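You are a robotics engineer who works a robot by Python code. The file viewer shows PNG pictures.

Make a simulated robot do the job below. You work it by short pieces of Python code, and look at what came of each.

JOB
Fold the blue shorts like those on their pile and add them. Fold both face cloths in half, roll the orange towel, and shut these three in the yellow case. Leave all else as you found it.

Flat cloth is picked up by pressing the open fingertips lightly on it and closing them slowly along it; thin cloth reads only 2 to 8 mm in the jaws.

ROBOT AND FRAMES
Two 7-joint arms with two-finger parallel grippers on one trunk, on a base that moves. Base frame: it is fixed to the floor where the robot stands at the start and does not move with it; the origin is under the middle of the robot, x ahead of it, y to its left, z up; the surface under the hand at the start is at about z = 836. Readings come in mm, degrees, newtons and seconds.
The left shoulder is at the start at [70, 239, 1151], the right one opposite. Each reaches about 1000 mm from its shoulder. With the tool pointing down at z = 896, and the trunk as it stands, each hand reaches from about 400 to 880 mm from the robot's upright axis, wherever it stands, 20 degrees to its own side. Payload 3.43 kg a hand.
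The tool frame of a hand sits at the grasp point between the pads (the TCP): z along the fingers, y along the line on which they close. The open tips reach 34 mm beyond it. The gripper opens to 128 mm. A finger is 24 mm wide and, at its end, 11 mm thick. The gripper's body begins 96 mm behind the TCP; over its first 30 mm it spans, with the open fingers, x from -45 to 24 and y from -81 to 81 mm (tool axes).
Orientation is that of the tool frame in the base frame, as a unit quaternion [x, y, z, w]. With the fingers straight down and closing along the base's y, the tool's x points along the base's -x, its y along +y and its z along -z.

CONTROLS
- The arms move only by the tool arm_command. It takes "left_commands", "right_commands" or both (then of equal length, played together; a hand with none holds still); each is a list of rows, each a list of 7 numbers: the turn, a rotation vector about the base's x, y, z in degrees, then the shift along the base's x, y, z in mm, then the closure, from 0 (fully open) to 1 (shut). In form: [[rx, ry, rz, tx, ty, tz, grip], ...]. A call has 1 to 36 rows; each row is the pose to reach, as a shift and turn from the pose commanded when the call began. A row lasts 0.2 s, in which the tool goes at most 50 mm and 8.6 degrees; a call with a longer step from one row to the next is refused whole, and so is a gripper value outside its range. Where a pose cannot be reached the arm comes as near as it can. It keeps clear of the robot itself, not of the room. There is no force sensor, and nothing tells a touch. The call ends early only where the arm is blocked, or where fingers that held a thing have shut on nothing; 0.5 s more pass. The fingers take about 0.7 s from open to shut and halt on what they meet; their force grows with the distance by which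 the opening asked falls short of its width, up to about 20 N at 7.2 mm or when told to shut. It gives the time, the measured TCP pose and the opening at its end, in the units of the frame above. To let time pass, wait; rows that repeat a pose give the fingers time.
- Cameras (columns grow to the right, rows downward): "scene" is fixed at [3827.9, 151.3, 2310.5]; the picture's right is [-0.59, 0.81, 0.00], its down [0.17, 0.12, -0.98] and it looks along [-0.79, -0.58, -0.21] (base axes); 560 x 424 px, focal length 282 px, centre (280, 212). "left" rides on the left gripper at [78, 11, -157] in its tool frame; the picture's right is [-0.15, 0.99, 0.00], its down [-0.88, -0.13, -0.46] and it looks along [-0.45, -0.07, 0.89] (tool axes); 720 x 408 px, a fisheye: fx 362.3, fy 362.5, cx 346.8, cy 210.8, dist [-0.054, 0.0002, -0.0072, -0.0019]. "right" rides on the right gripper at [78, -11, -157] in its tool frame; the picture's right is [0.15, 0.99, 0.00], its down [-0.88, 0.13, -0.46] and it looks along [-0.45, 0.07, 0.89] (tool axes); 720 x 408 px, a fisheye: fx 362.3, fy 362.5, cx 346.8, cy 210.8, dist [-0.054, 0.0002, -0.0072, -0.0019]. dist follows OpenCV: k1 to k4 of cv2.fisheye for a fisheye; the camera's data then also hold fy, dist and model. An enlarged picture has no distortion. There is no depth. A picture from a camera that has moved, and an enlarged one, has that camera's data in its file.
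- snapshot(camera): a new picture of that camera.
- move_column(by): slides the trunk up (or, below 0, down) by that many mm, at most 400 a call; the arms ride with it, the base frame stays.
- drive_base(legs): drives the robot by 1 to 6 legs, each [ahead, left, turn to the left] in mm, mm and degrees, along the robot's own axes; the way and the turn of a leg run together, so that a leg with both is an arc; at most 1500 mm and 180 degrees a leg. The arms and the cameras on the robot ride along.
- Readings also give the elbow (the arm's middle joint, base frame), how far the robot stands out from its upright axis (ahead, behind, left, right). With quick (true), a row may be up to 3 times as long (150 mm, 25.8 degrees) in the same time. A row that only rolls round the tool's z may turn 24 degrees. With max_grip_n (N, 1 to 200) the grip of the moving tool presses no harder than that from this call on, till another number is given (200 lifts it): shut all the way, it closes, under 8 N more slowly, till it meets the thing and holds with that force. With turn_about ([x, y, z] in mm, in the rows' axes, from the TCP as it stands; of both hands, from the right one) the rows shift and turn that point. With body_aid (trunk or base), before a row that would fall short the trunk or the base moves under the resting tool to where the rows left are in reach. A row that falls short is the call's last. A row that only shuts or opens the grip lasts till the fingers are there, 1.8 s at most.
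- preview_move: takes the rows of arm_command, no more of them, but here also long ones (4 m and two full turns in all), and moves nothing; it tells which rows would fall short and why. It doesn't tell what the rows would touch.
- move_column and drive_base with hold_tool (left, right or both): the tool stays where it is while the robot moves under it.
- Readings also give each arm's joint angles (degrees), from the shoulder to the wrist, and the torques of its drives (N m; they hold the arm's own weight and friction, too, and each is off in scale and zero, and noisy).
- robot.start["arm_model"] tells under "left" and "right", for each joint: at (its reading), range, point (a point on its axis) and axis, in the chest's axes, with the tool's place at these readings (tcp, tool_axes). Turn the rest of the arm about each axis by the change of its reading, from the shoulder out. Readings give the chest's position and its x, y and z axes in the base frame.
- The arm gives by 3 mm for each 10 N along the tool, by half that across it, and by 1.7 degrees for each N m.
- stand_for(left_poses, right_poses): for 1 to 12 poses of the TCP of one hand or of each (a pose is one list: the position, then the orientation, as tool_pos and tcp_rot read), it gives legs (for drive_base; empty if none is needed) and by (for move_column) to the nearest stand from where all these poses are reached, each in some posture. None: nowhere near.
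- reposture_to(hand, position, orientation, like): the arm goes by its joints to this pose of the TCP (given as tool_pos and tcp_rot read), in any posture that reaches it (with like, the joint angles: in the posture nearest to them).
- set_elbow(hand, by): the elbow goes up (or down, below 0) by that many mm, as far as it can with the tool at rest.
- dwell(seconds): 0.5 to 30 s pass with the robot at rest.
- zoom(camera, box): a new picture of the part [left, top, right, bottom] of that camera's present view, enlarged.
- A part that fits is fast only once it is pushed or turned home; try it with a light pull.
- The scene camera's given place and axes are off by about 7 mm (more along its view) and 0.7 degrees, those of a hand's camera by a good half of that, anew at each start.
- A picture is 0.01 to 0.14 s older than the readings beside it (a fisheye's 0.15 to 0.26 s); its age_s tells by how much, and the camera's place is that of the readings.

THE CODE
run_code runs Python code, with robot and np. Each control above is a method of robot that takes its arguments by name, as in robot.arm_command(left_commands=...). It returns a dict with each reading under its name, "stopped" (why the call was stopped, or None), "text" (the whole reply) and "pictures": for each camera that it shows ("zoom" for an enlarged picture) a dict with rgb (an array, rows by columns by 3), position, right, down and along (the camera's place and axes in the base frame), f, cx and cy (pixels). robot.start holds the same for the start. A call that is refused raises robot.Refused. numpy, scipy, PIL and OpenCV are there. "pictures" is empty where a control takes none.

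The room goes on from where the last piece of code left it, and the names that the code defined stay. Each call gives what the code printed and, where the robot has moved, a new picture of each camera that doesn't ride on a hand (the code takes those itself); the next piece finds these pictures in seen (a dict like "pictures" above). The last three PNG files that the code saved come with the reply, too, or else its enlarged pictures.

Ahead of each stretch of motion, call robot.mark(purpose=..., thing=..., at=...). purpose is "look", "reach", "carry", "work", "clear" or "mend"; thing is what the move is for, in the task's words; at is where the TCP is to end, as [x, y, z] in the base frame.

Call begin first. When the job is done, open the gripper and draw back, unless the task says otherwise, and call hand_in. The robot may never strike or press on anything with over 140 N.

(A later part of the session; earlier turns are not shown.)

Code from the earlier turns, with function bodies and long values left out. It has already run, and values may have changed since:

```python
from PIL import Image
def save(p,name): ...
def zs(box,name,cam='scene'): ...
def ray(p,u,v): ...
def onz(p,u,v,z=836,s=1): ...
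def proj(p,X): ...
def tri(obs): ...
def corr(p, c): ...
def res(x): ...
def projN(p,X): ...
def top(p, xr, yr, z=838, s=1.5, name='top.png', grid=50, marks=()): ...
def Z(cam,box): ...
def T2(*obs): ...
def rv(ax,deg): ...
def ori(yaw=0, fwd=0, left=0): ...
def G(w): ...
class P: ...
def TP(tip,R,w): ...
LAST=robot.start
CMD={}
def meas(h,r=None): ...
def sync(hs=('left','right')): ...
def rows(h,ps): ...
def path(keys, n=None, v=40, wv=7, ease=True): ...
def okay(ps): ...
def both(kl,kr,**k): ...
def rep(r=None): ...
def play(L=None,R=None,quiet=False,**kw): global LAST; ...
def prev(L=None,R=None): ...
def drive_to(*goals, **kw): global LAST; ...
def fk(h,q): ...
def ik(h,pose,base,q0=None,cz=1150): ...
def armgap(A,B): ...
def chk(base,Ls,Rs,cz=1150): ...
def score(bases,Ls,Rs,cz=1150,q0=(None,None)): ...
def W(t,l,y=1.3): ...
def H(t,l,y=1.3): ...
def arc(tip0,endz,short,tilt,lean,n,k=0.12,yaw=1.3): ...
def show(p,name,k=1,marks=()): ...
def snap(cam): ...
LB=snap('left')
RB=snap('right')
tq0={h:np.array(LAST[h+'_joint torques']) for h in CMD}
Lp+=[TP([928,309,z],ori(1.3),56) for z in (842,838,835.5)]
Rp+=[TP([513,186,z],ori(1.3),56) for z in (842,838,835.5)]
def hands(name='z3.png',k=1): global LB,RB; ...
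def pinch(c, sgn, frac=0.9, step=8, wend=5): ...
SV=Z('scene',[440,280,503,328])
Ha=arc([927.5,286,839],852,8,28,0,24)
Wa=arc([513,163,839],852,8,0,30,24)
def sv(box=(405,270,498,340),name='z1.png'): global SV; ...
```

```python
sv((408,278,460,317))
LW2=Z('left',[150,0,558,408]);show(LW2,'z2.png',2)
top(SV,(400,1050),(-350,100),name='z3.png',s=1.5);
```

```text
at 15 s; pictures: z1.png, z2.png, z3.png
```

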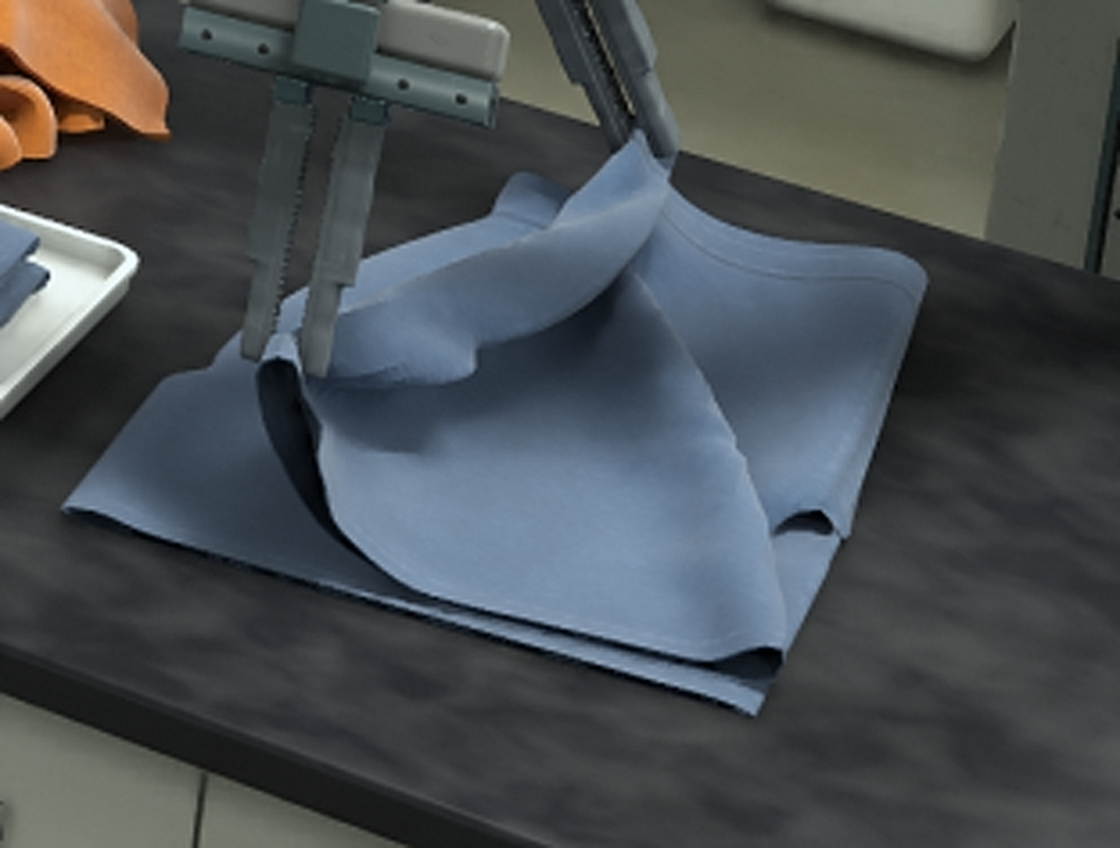

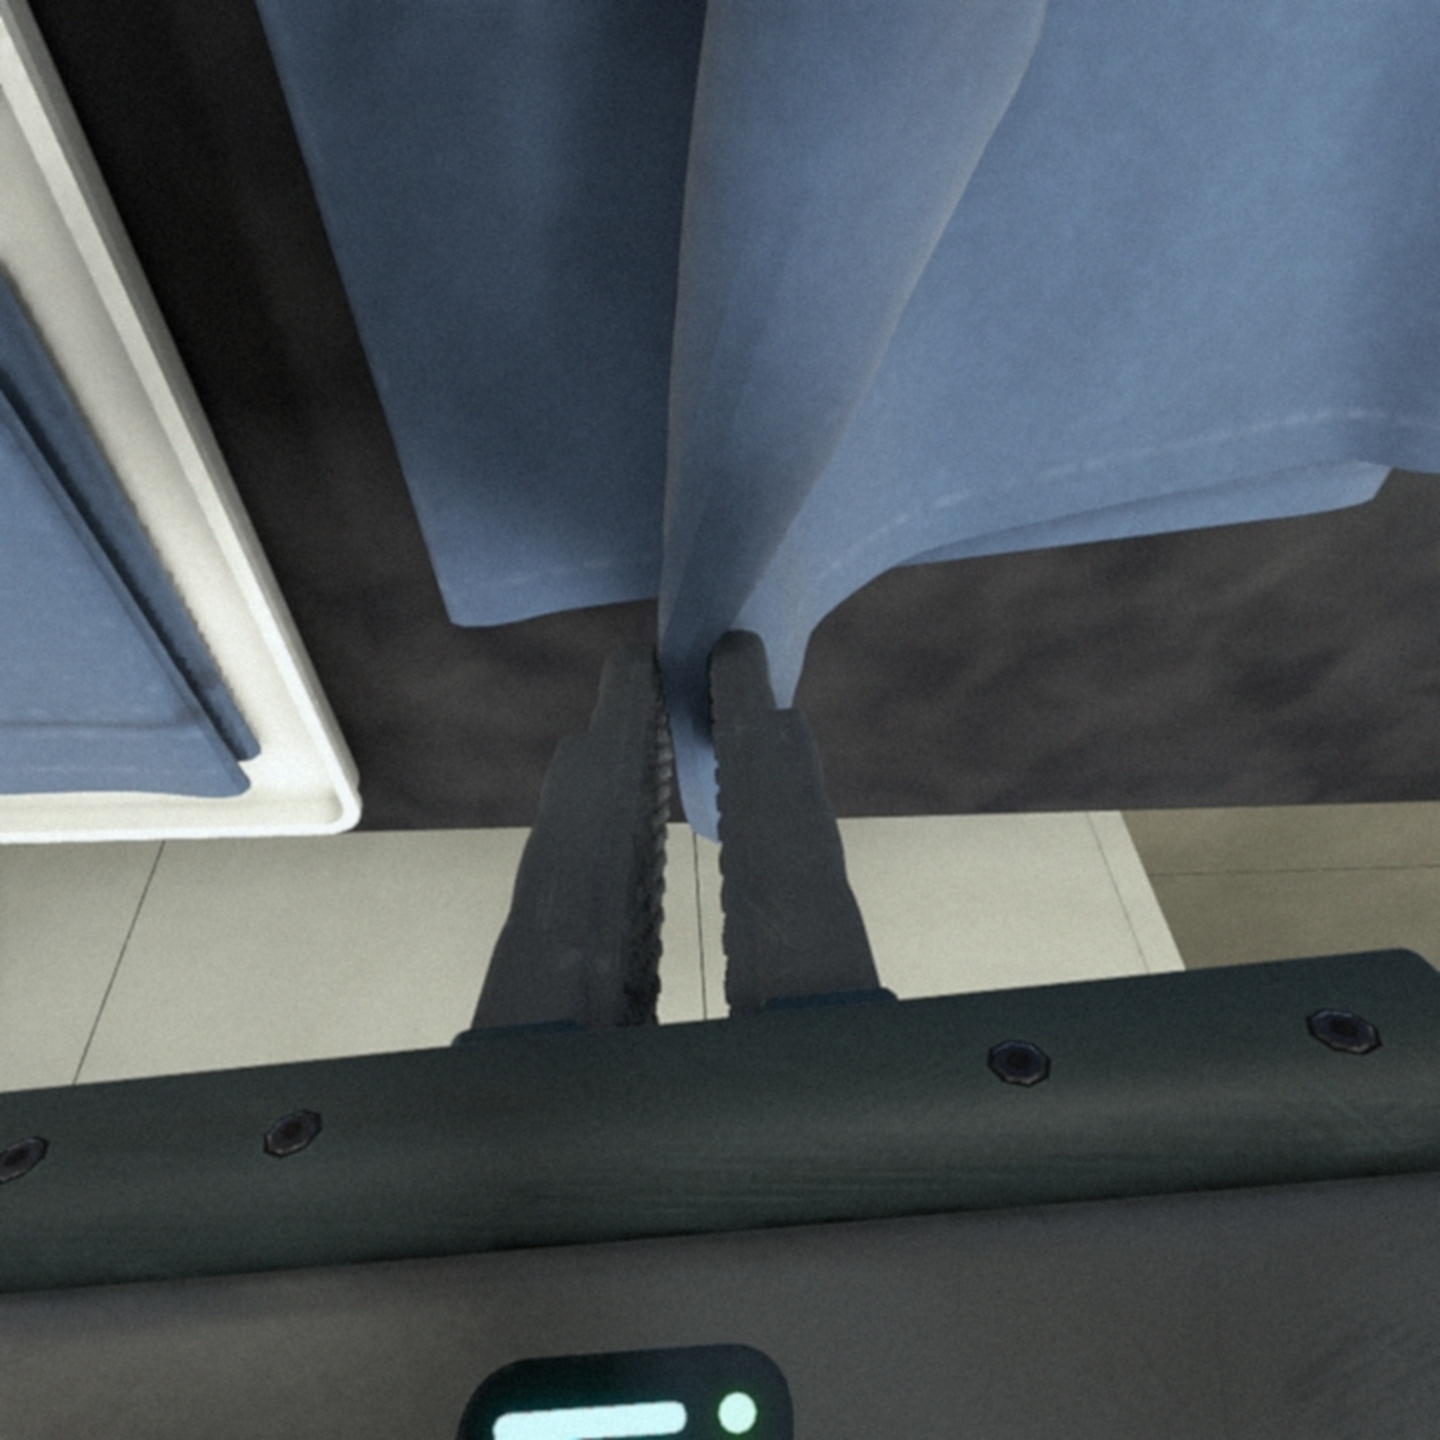

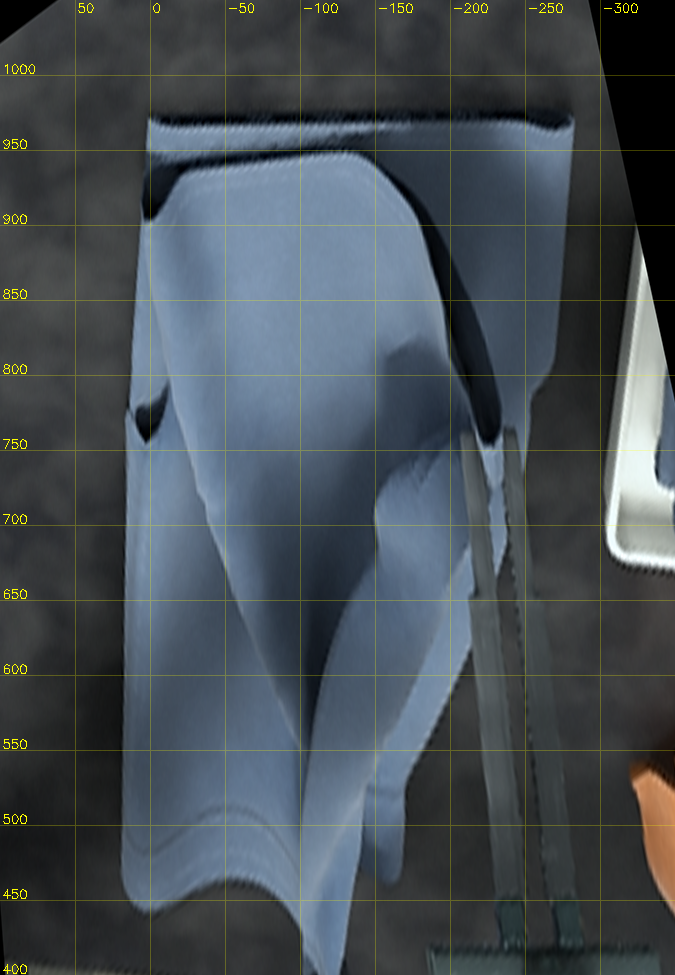

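```python
kl=[CMD['left'],TP([939,-228,885],ori(1.3,31,0),0),TP([940,-243,853],ori(1.3,35,3),0)]
kr=[CMD['right'],TP([518,-124,870],ori(1.3,0,34),0),TP([519,-134,852],ori(1.3,0,40),0)]
Lp,Rp=both(kl,kr,v=20,wv=4);prev(Lp,Rp)
prev([kl[-1],TP([940,-285,853],ori(1.3,42,0),30)],[kr[-1],TP([519,-180,852],ori(1.3,0,40),30)])
robot.mark(purpose='work',thing='blue shorts',at=Lp[-1].p.tolist())
play(Lp,Rp);hands();sv((408,278,460,317))
```

```text
left hand would fall short: row 5 (row 5: the arm is stretched; short by 13.0 mm and 2.0 degrees; no clear posture reaches the last pose from here; it does with the base 100.0 mm ahead and 0.0 to the left; it does with the tool turned by [-25.0, 0.0, -17.0] degrees about the base axes; with body_aid the robot looks for a place from which the rows are in reach)
left hand would fall short: row 1, 2 (row 1: the arm is stretched; short by 20.0 mm and 3.0 degrees; no clear posture reaches the last pose from here; it does with the base 100.0 mm ahead and 0.0 to the left; it does with the tool turned by [-15.0, -22.0, -14.0] degrees about the base axes; with body_aid the robot looks for a place from which the rows are in reach)
t: 17.0
left_tool_pos: [919.8, -242.3, 893.1]
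left_tcp_rot: [-0.005, 0.957, 0.015, 0.289]
left_gripper_width: 10.9
left_joint angles: [86.2, -18.2, -99.2, 10.6, 67.7, -66.7, 59.5]
left_joint torques: [25.49, -3.58, -0.18, 1.4, -0.86, 0.54, 0.48]
left_elbow: [550.0, -4.0, 1119.0]
left hand out of reach, approached as far as the arm can: row 5 (row 5: the arm is stretched; short by 13.0 mm and 2.0 degrees)
right_tool_pos: [517.9, -155.8, 879.4]
right_tcp_rot: [-0.011, 0.939, 0.343, 0.003]
right_gripper_width: 6.1
right_joint angles: [72.1, 43.9, -79.7, 112.4, -72.6, 65.6, -143.0]
right_joint torques: [25.22, 4.38, 10.61, 0.52, 0.2, 0.17, -0.34]
right_elbow: [252.0, -517.0, 1055.0]
left joints allow a turn about the tool's z of: [230.0, -110.0]
right joints allow a turn about the tool's z of: [360.0, -30.0]
trunk travel left (down, up): [-631.0, 309.0]
robot x, y, heading: [90.3, 110.8, -22.8]
stands out: [930.0, 300.0, 310.0, 590.0]
chest position: [96.0, 101.6, 1150.3]
chest axes: [[0.9235, -0.3835, -0.0047], [0.3836, 0.9235, 0.0015], [0.0038, -0.0032, 1.0]]
t 17.0 stopped None base [90.3, 110.8, -22.8]
  left tip [ 938.6 -241.2  864.8] err [-0.7  2.2 12.3] 1.6 w 10.9 q [86, -18, -99, 11, 68, -67, 60] elb [550.0, -4.0, 1119.0]
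  right tip [ 517.8 -133.9  853.4] err [-1.1  0.1  1.4] 0.2 w 6.1 q [72, 44, -80, 112, -73, 66, -143] elb [252.0, -517.0, 1055.0]
at 17 s; pictures: scene, z3.png, z1.png
```

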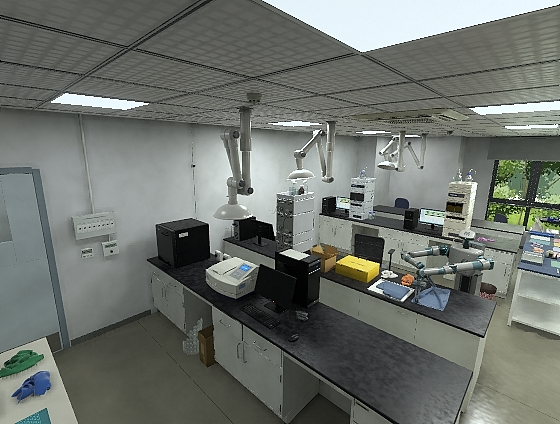

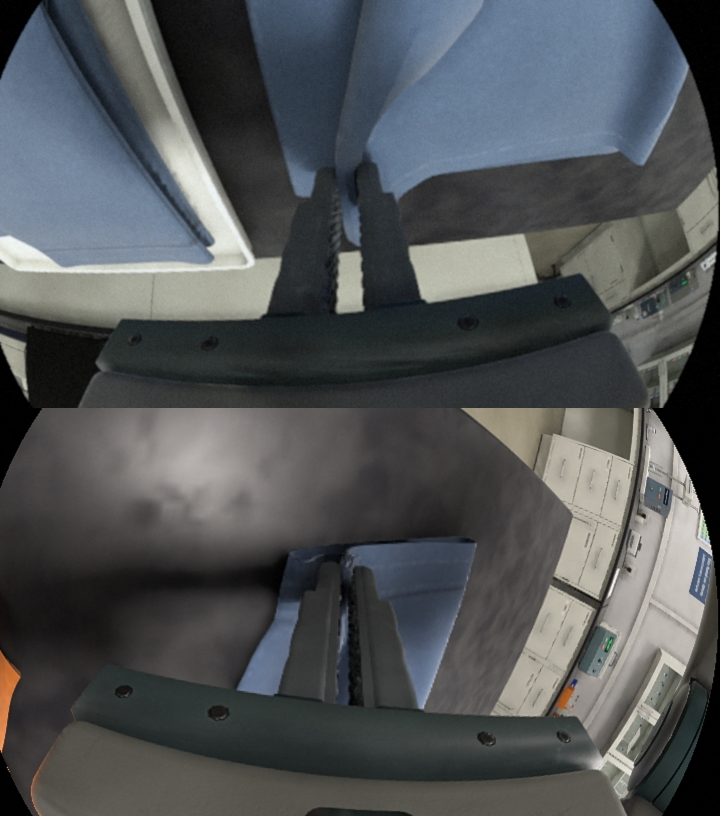

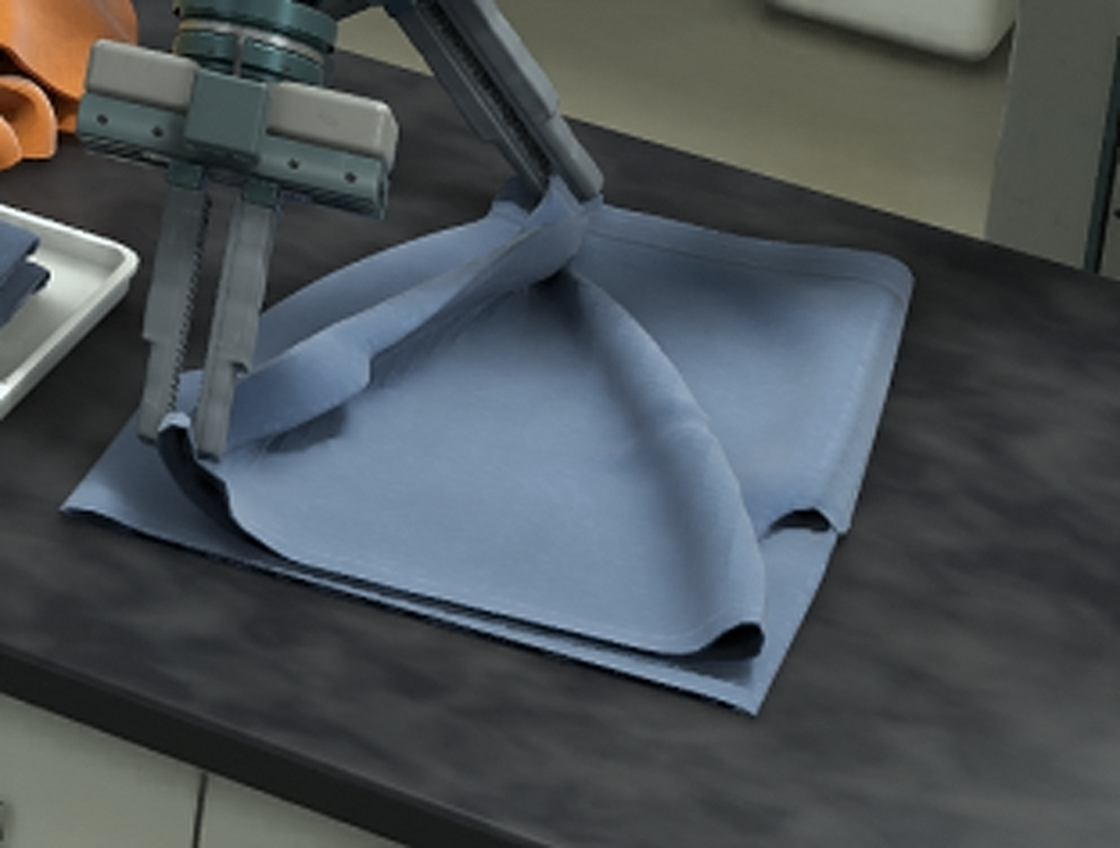

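```python
def prev(L=None,R=None):
    n=max(len(L or []),len(R or []));a={}
    idx=np.unique(np.linspace(0,n-1,min(n,36)).round().astype(int))
    if L:L=L+[L[-1]]*(n-len(L));a['left_commands']=rows('left',[L[i] for i in idx])
    if R:R=R+[R[-1]]*(n-len(R));a['right_commands']=rows('right',[R[i] for i in idx])
    t=robot.preview_move(**a)['text'];ok='every row is in reach' in t and 'short' not in t
    if not ok: print('PREVIEW',t)
    return ok
def go(L=None,R=None,**kw):
    if not prev(L,R): raise RuntimeError('not in reach; nothing moved')
    return play(L,R,**kw)
b=(62,-105,-13)
chk(b,[CMD['left'],TP([940,-285,850],ori(1.3,35),30),TP([505,0,838],ori(-89,0,-8),56),TP([825,0,860],ori(-89,0,-8),0)],[CMD['right'],TP([519,-180,850],ori(1.3,0,30),30),TP([505,-145,838],ori(-89,0,8),56),TP([825,-145,860],ori(-89,0,8),0)])
```

```text
L 0 [89, 7, -101, 57, 63, -69, 73] R 0 [70, 30, -81, 119, -93, 59, -110] gap 258
L 0 [87, 1, -101, 51, 62, -66, 74] R 0 [75, 31, -83, 120, -93, 67, -108] gap 231
L 0 [98, 53, -110, 141, 81, -70, 12] R 0 [80, 14, -87, 117, -98, 87, -1] gap 205
L 0 [93, 39, -100, 77, 100, -77, -40] R 0 [86, -17, -82, 20, -92, 87, -67] gap 205
at 17 s; pictures: none, as the robot has not moved
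```

```python
robot.mark(purpose='work',thing='blue shorts',at=CMD['left'].p.tolist())
drive_to((60,-102,-9),hold_tool='both')
hands();sv((408,278,460,317))
```

```text
legs [[29.2, -213.5, 13.8]]
t 22.1 stopped None base [66.8, -110.5, -9.3]
  left tip [ 936.4 -240.6  865. ] err [0. 0. 0.] 0.0 w 10.9 q [90, 1, -101, 53, 64, -68, 70] elb [588.0, 27.0, 1142.0]
  right tip [ 518.1 -134.6  853.1] err [0. 0. 0.] 0.0 w 5.8 q [72, 35, -84, 123, -94, 56, -107] elb [407.0, -628.0, 1044.0]
at 22 s; pictures: scene, z3.png, z1.png
```

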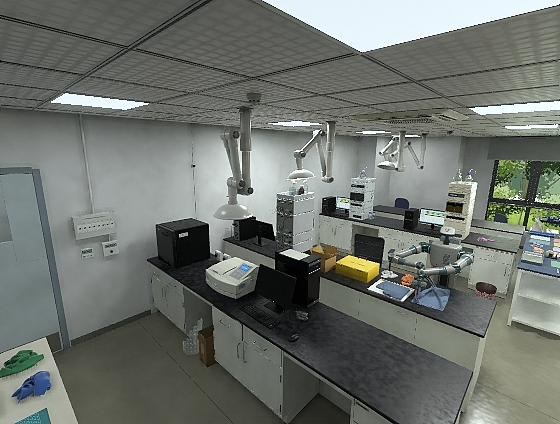

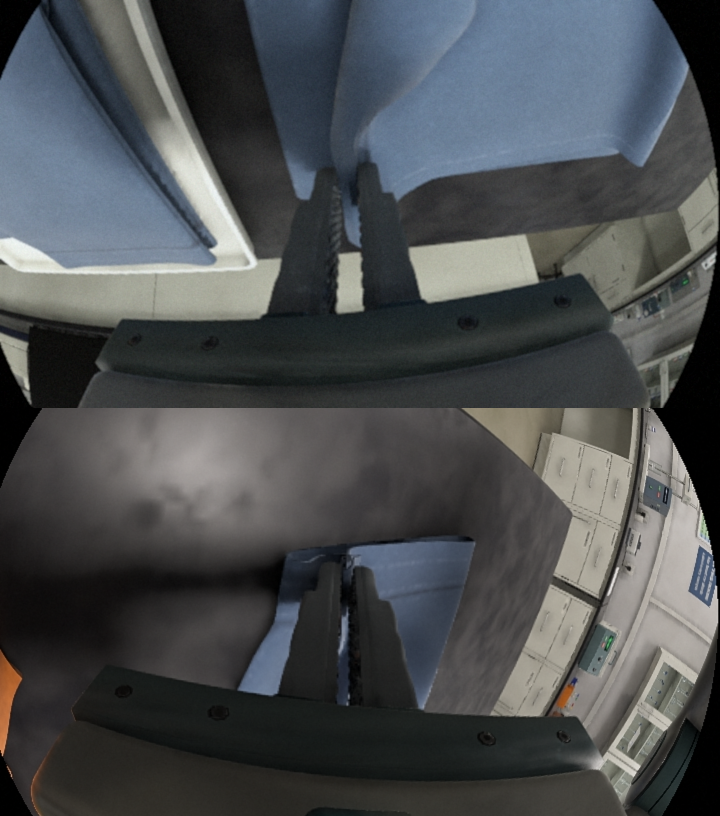

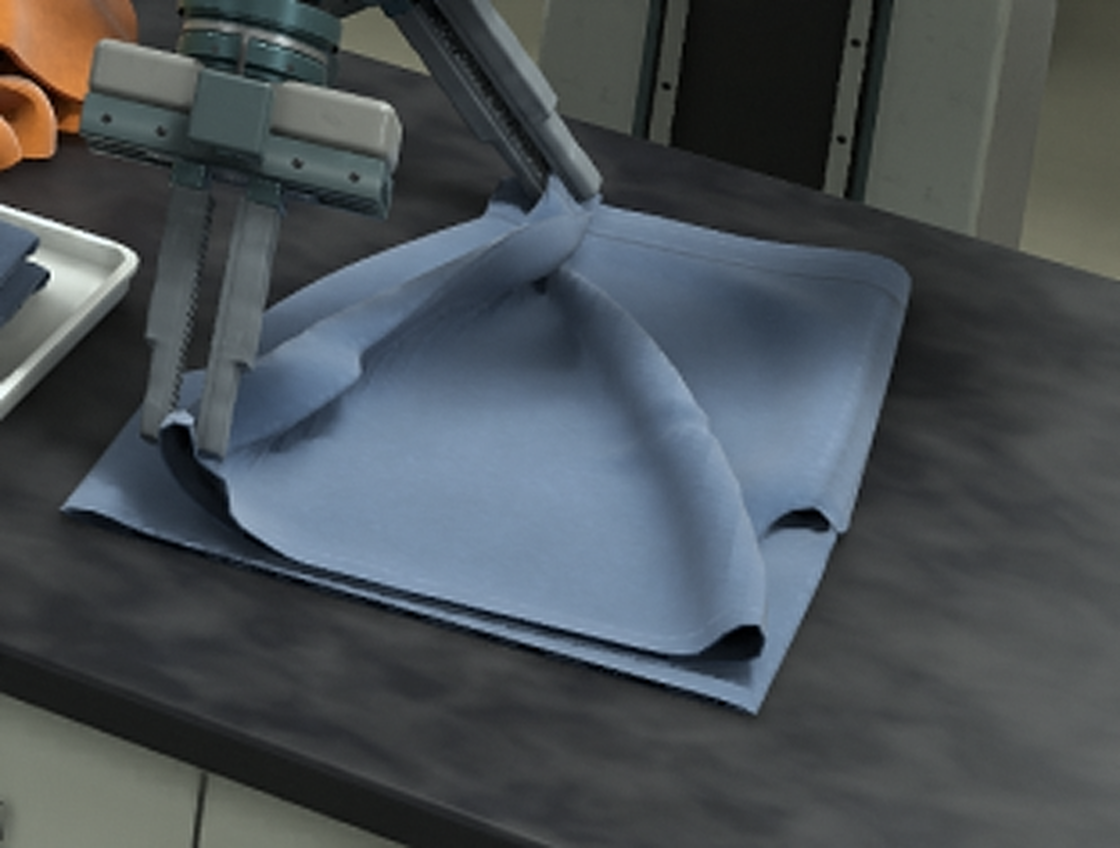

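```python
robot.mark(purpose='work',thing='blue shorts',at=[930,-290,900])
kl=[CMD['left'],TP([940,-247,856],ori(1.3,30,3),0),TP([940,-252,854],ori(1.3,27,2),28),TP([941,-286,853],ori(1.3,25,0),28),TP([938,-300,880],ori(1.3,25,0),28),TP([900,-290,935],ori(-5,22,0),40)]
kr=[CMD['right'],TP([518,-136,854],ori(1.3,0,32),0),TP([518,-140,853],ori(1.3,0,20),28),TP([518,-180,850],ori(1.3,0,10),28),TP([518,-198,875],ori(1.3,0,8),28),TP([510,-195,925],ori(-8,0,8),40)]
def chain(ks,ns):
    o=[]
    for a,b,n in zip(ks,ks[1:],ns): o+=path([a,b],n=n,ease=False)
    assert okay([ks[0]]+o),'step too long'
    return o
ns=[2,2,3,2,2]
go(chain(kl,ns),chain(kr,ns));hands();sv((408,278,460,317))
```

```text
PREVIEW left hand would fall short: row 7, 8, 9 (row 7: the arm is stretched; short by 6.0 mm and 0.0 degrees; another posture of the arm reaches the last pose; with body_aid the robot looks for a place from which the rows are in reach)
Traceback (most recent call last):
  File "code23", line 11, in <module>
    go(chain(kl,ns),chain(kr,ns));hands();sv((408,278,460,317))
    ~~^^^^^^^^^^^^^^^^^^^^^^^^^^^
  File "code21", line 11, in go
    if not prev(L,R): raise RuntimeError('not in reach; nothing moved')
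                      ^^^^^^^^^^^^^^^^^^^^^^^^^^^^^^^^^^^^^^^^^^^^^^^^^
RuntimeError: not in reach; nothing moved
at 22 s; pictures: scene
```

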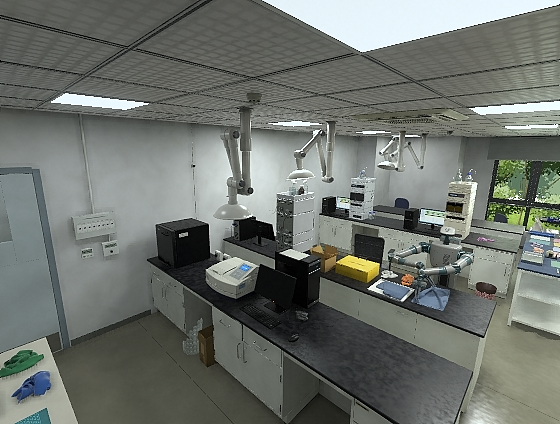

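```python
kl=[CMD['left'],TP([940,-247,856],ori(1.3,34,2),0),TP([940,-252,855],ori(1.3,35,1),28),TP([941,-286,854],ori(1.3,36,0),28),TP([934,-298,880],ori(1.3,36,0),28),TP([895,-285,935],ori(-5,28,0),40)]
go(chain(kl,ns),chain(kr,ns));hands();sv((408,278,460,317))
```

```text
t 25.8 stopped None base [66.8, -110.5, -9.3]
  left tip [ 895.3 -282.7  935. ] err [ 0.3  2.3 -0. ] 0.2 w 39.7 q [95, -2, -96, 52, 72, -76, 62] elb [582.0, 5.0, 1185.0]
  right tip [ 509.9 -195.1  924.9] err [-0.1  0.  -0.1] 0.2 w 40.3 q [94, 25, -88, 123, -84, 84, -83] elb [466.0, -566.0, 1183.0]
at 26 s; pictures: scene, z3.png, z1.png
```

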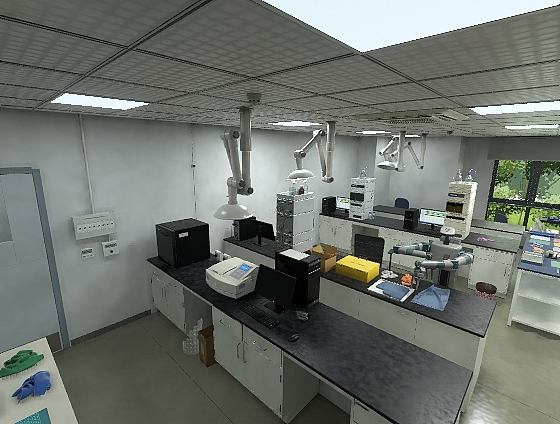

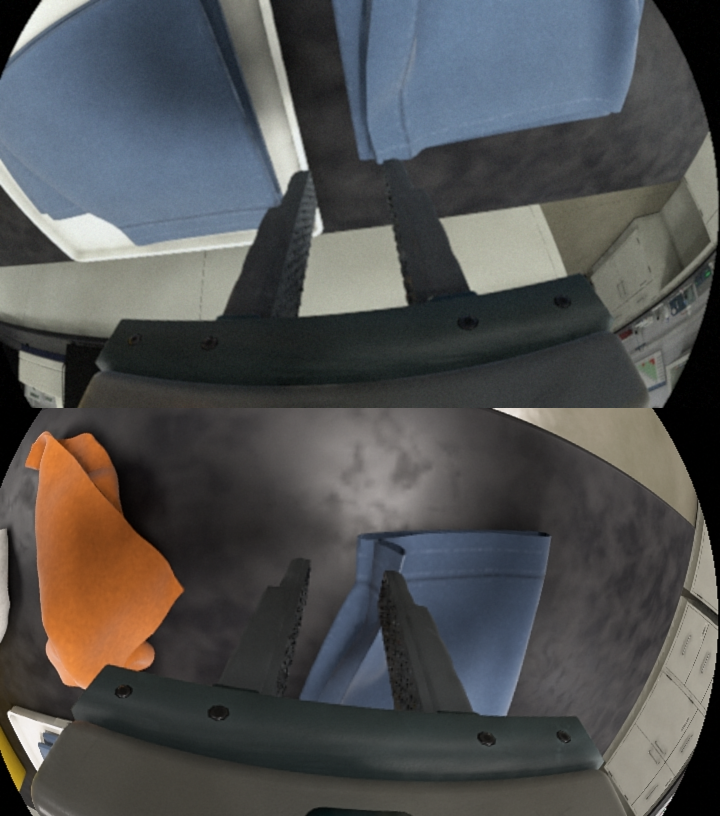

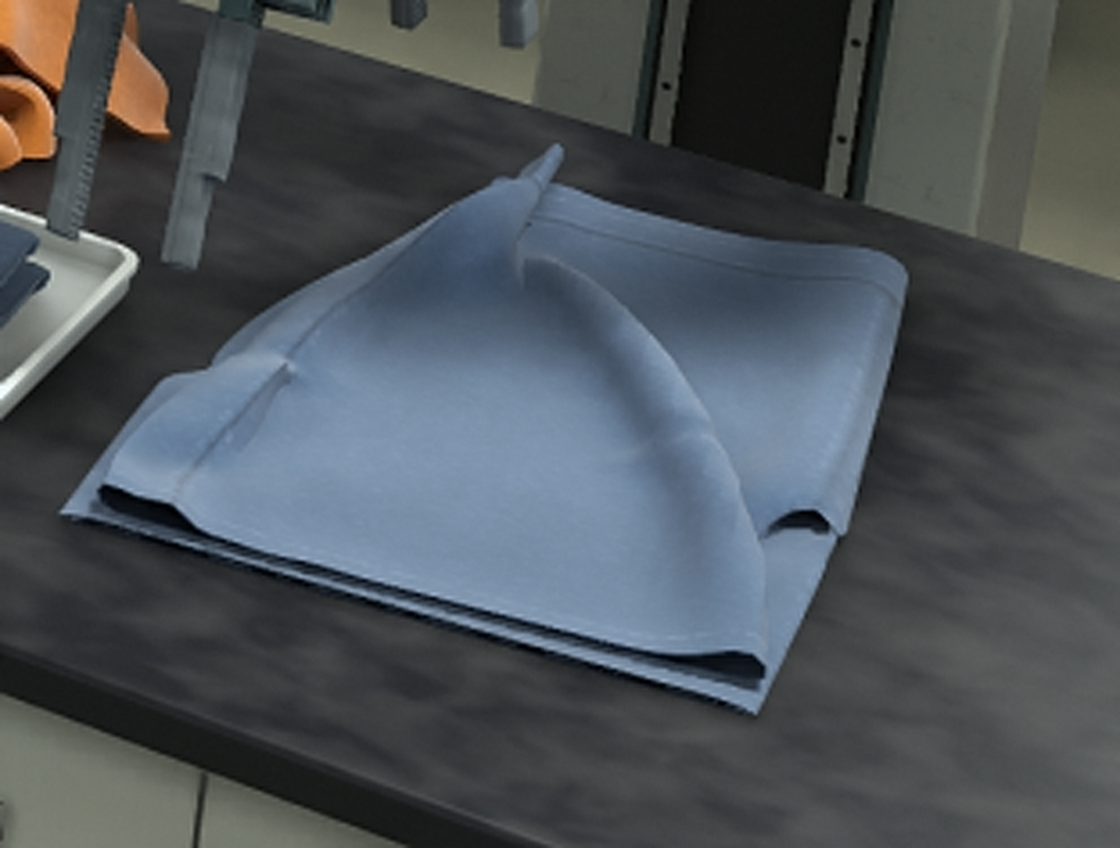

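```python
RW2=Z('right',[200,0,608,408]);show(RW2,'z2.png',2)
LW2=Z('left',[150,0,558,408])
a=top(SV,(420,1020),(-350,100),z=843,name=None,s=1.5);b=top(RW2,(420,1020),(-350,100),z=843,name=None,s=1.5);c=top(LW2,(420,1020),(-350,100),z=843,name=None,s=1.5)
Image.fromarray(np.hstack([a,b,c])).save('z3.png')
RW3=Z('right',[320,100,460,240]);show(RW3,'z1.png',1)
```

```text
at 26 s; pictures: z2.png, z1.png
```

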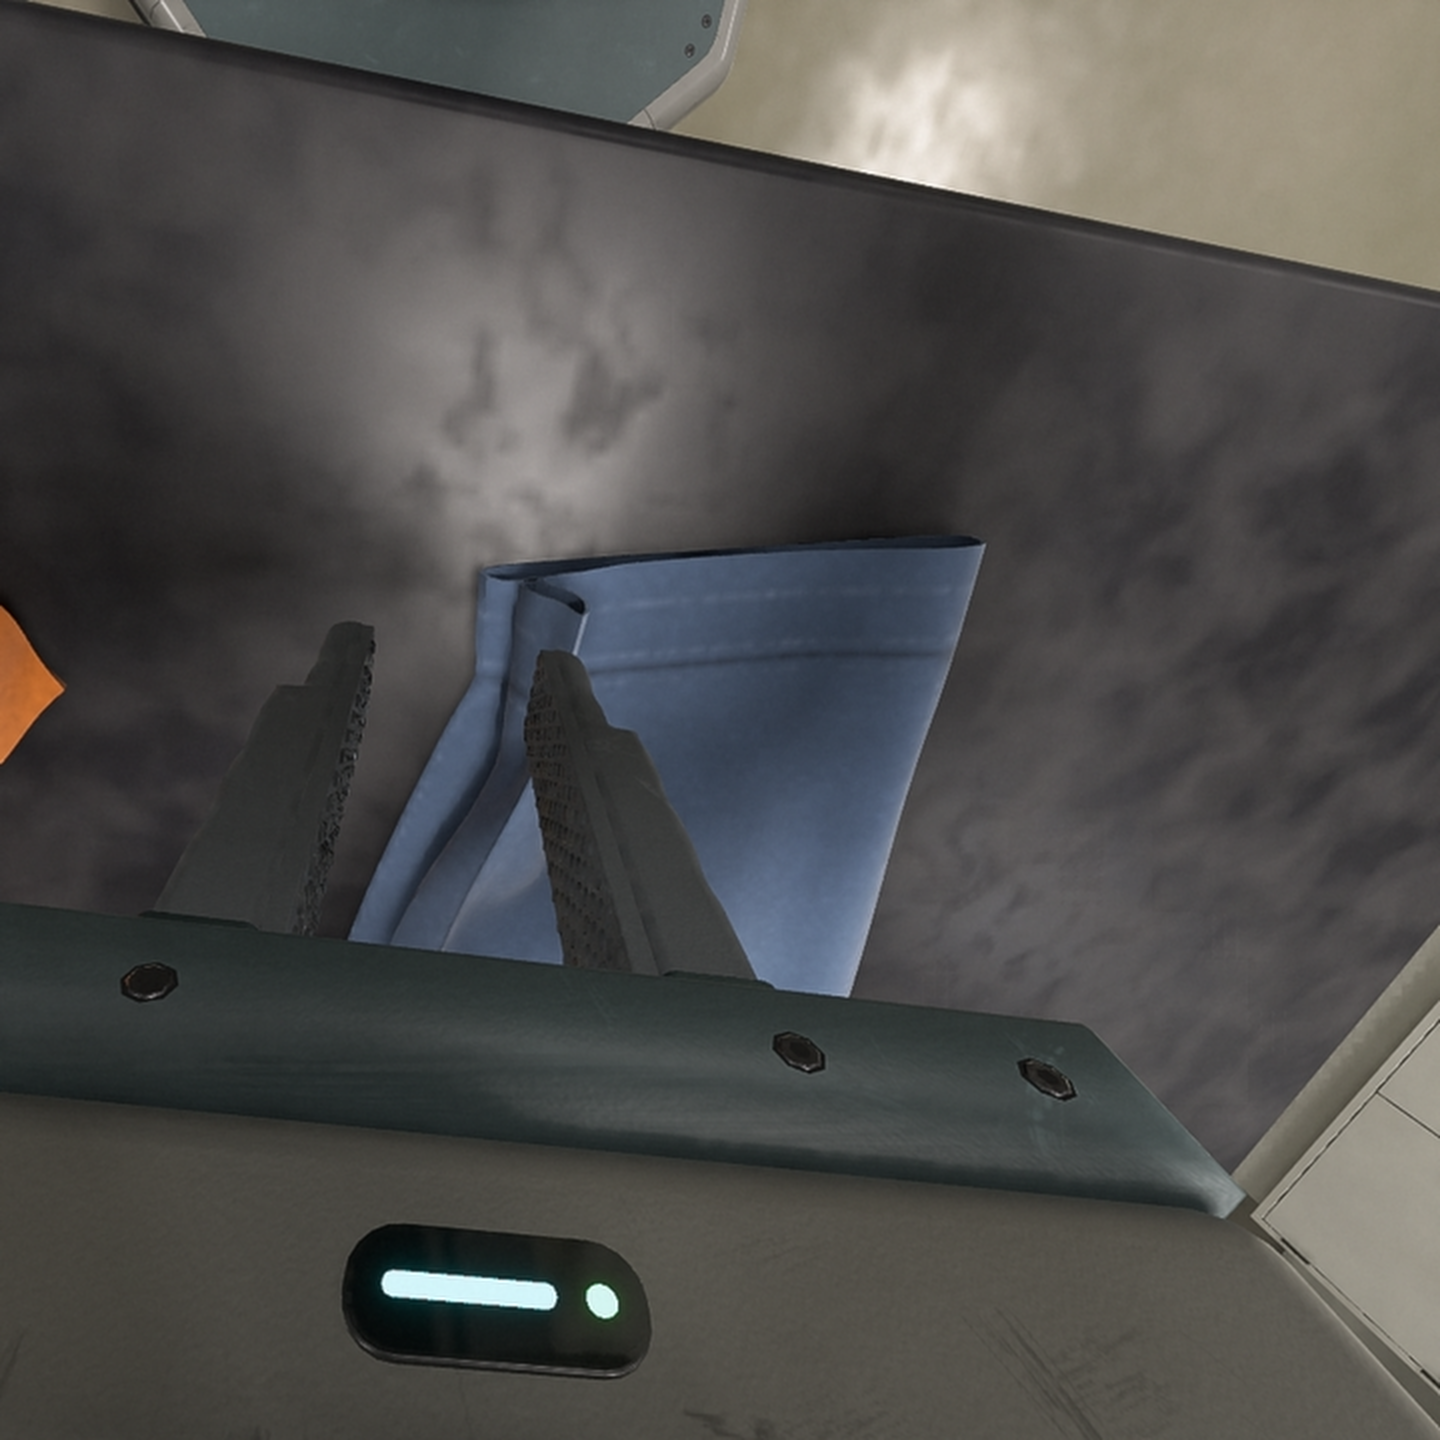

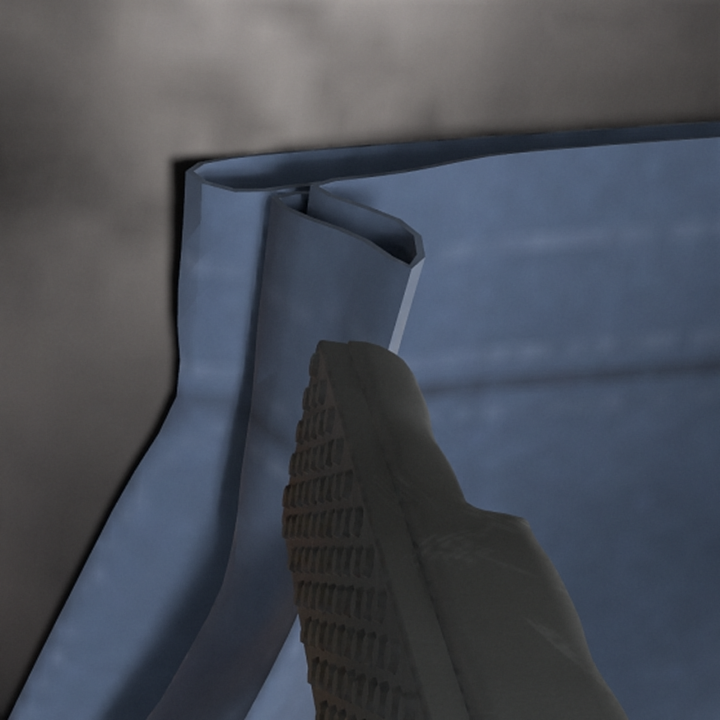

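View /workdir/runs/start0/z3.png

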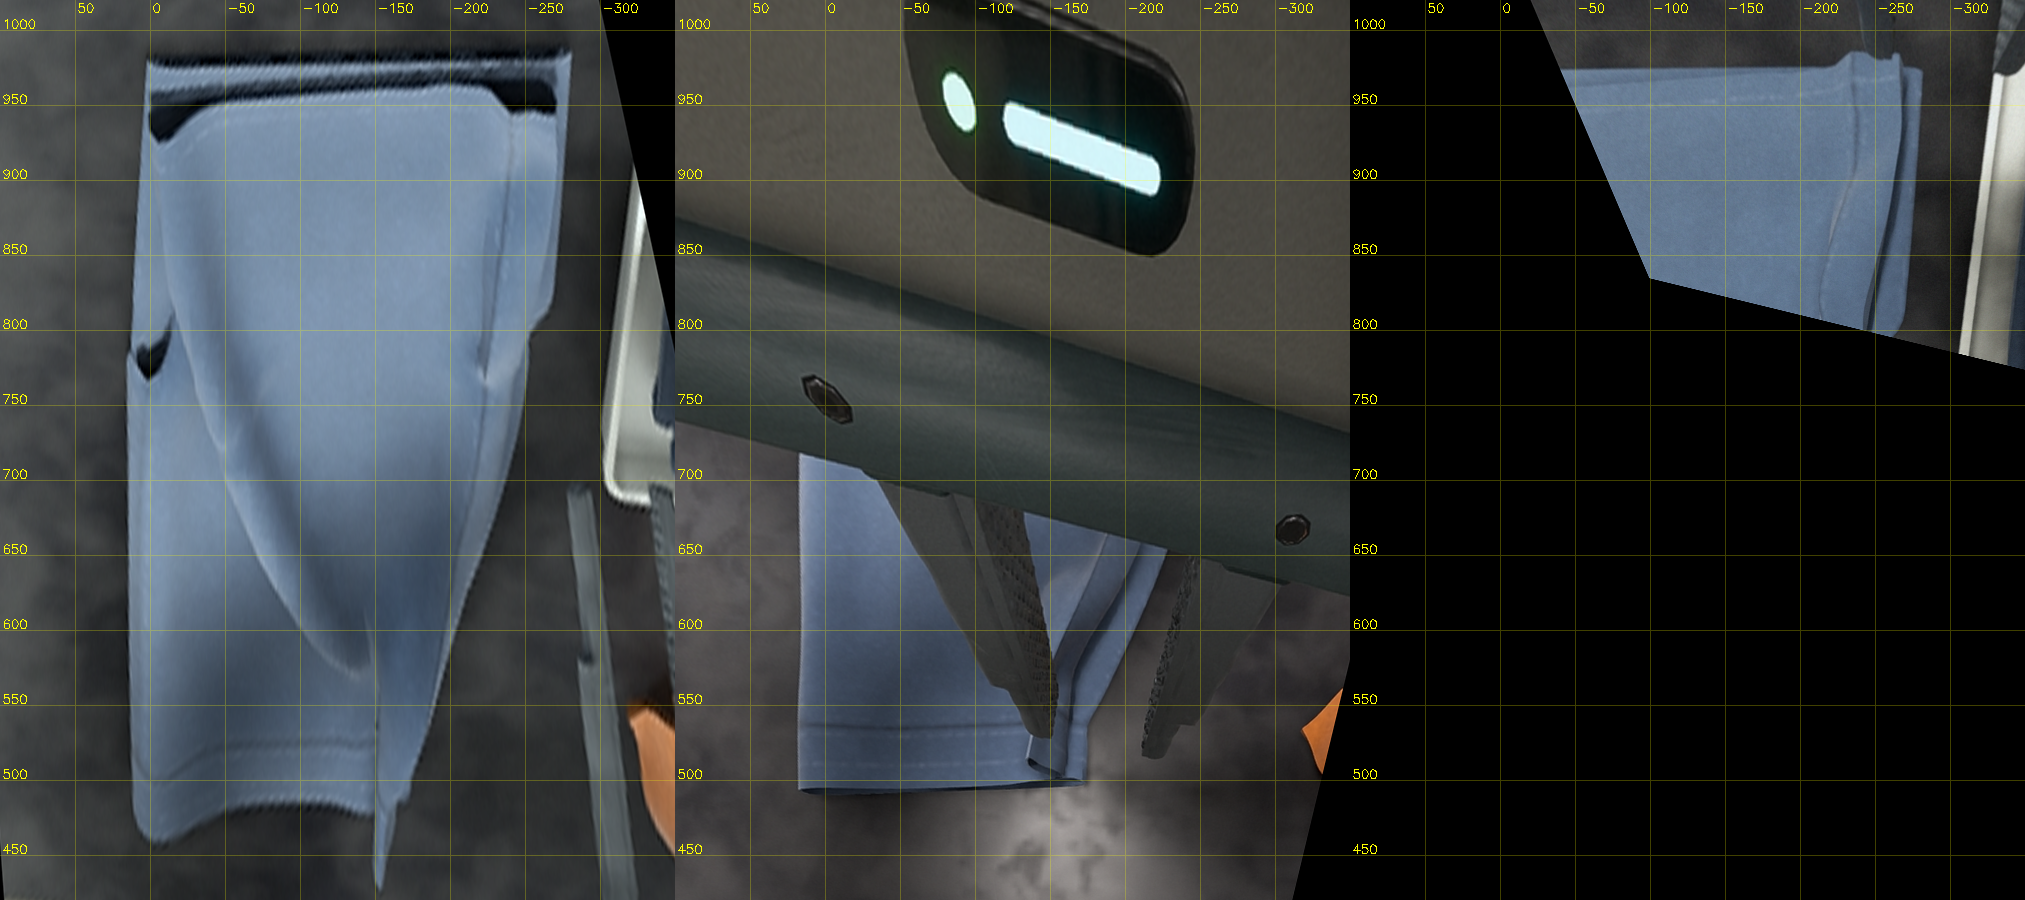

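```python
robot.mark(purpose='work',thing='blue shorts',at=[815,-228,875])
oL=ori(-5,8,0);oR=ori(-15,8,0)
kl=[CMD['left'],TP([815,-200,900],ori(-5,12,0),14),TP([802,-186,852],oL,14),TP([802,-186,842],oL,14),TP([812,-226,842],oL,14),TP([812,-232,880],oL,14)]
kr=[CMD['right'],TP([590,-155,905],ori(-13,6,2),14),TP([600,-146,852],oR,14),TP([600,-146,842],oR,14),TP([610,-186,842],oR,14),TP([610,-192,880],oR,14)]
ns=[3,2,1,4,2]
Lp,Rp=chain(kl,ns),chain(kr,ns)
go(Lp[:10],Rp[:10]);hands();sv((408,278,460,317))
```

```text
t 28.4 stopped None base [66.8, -110.4, -9.3]
  left tip [ 811.6 -222.6  842.7] err [-0.5  3.4  0.7] 0.1 w 13.8 q [88, 6, -93, 62, 82, -83, 60] elb [595.0, 67.0, 1135.0]
  right tip [ 609.8 -184.7  842.8] err [-0.2  1.2  0.8] 0.5 w 14.1 q [90, 17, -96, 109, -100, 83, -82] elb [493.0, -512.0, 1149.0]
at 28 s; pictures: scene, z3.png, z1.png
```

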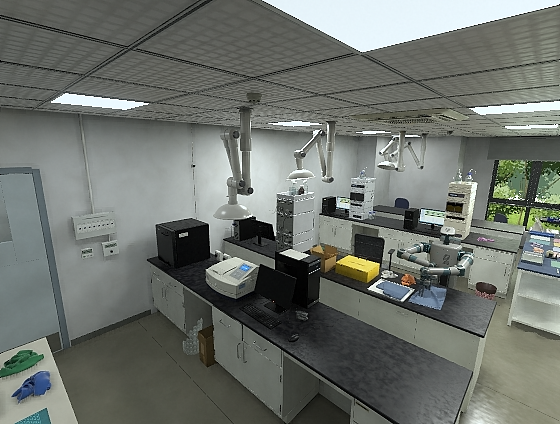

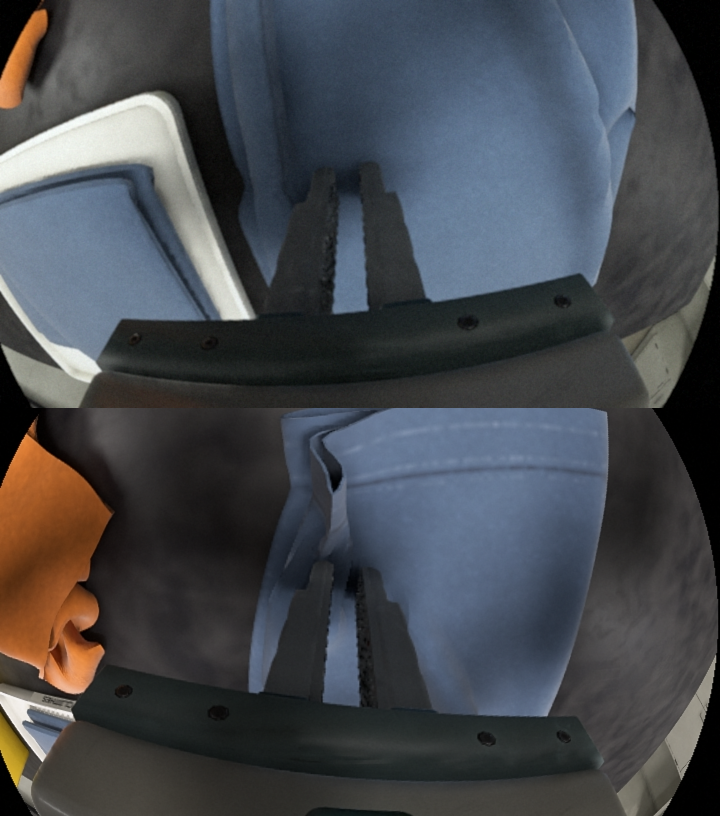

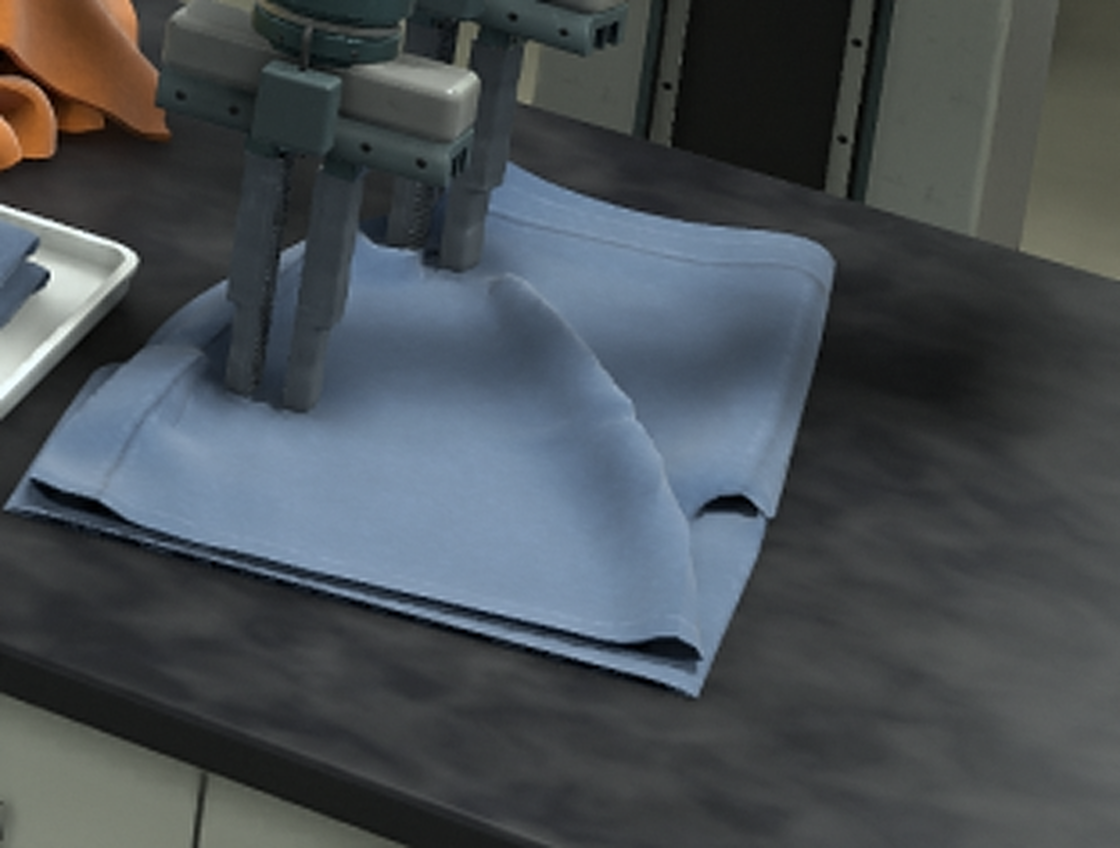

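```python
robot.mark(purpose='mend',thing='blue shorts',at=[515,-178,934])
kl=[CMD['left'],TP([808,-222,880],ori(-7,8,0),16),TP([700,-60,950],ori(-40,0,-4),45),TP([600,40,950],ori(-70,0,-6),60)]
kr=[CMD['right'],TP([606,-186,882],ori(-13,8,0),20),TP([540,-180,905],ori(-3,0,0),44)]
Lp,Rp=both(kl,kr);go(Lp,Rp);hands();sv((404,276,456,315))
RW2=Z('right',[250,50,490,290]);show(RW2,'z2.png',1.5)
```

```text
t 32.5 stopped None base [66.8, -110.5, -9.3]
  left tip [599.7  42.  950. ] err [-0.4  2.  -0. ] 0.1 w 58.6 q [94, 53, -83, 122, 98, -91, 9] elb [500.0, 392.0, 1174.0]
  right tip [ 540.2 -179.9  905.3] err [0.2 0.3 0.3] 0.4 w 44.2 q [95, 17, -92, 114, -86, 88, -89] elb [491.0, -514.0, 1187.0]
at 33 s; pictures: scene, z3.png, z1.png, z2.png
```

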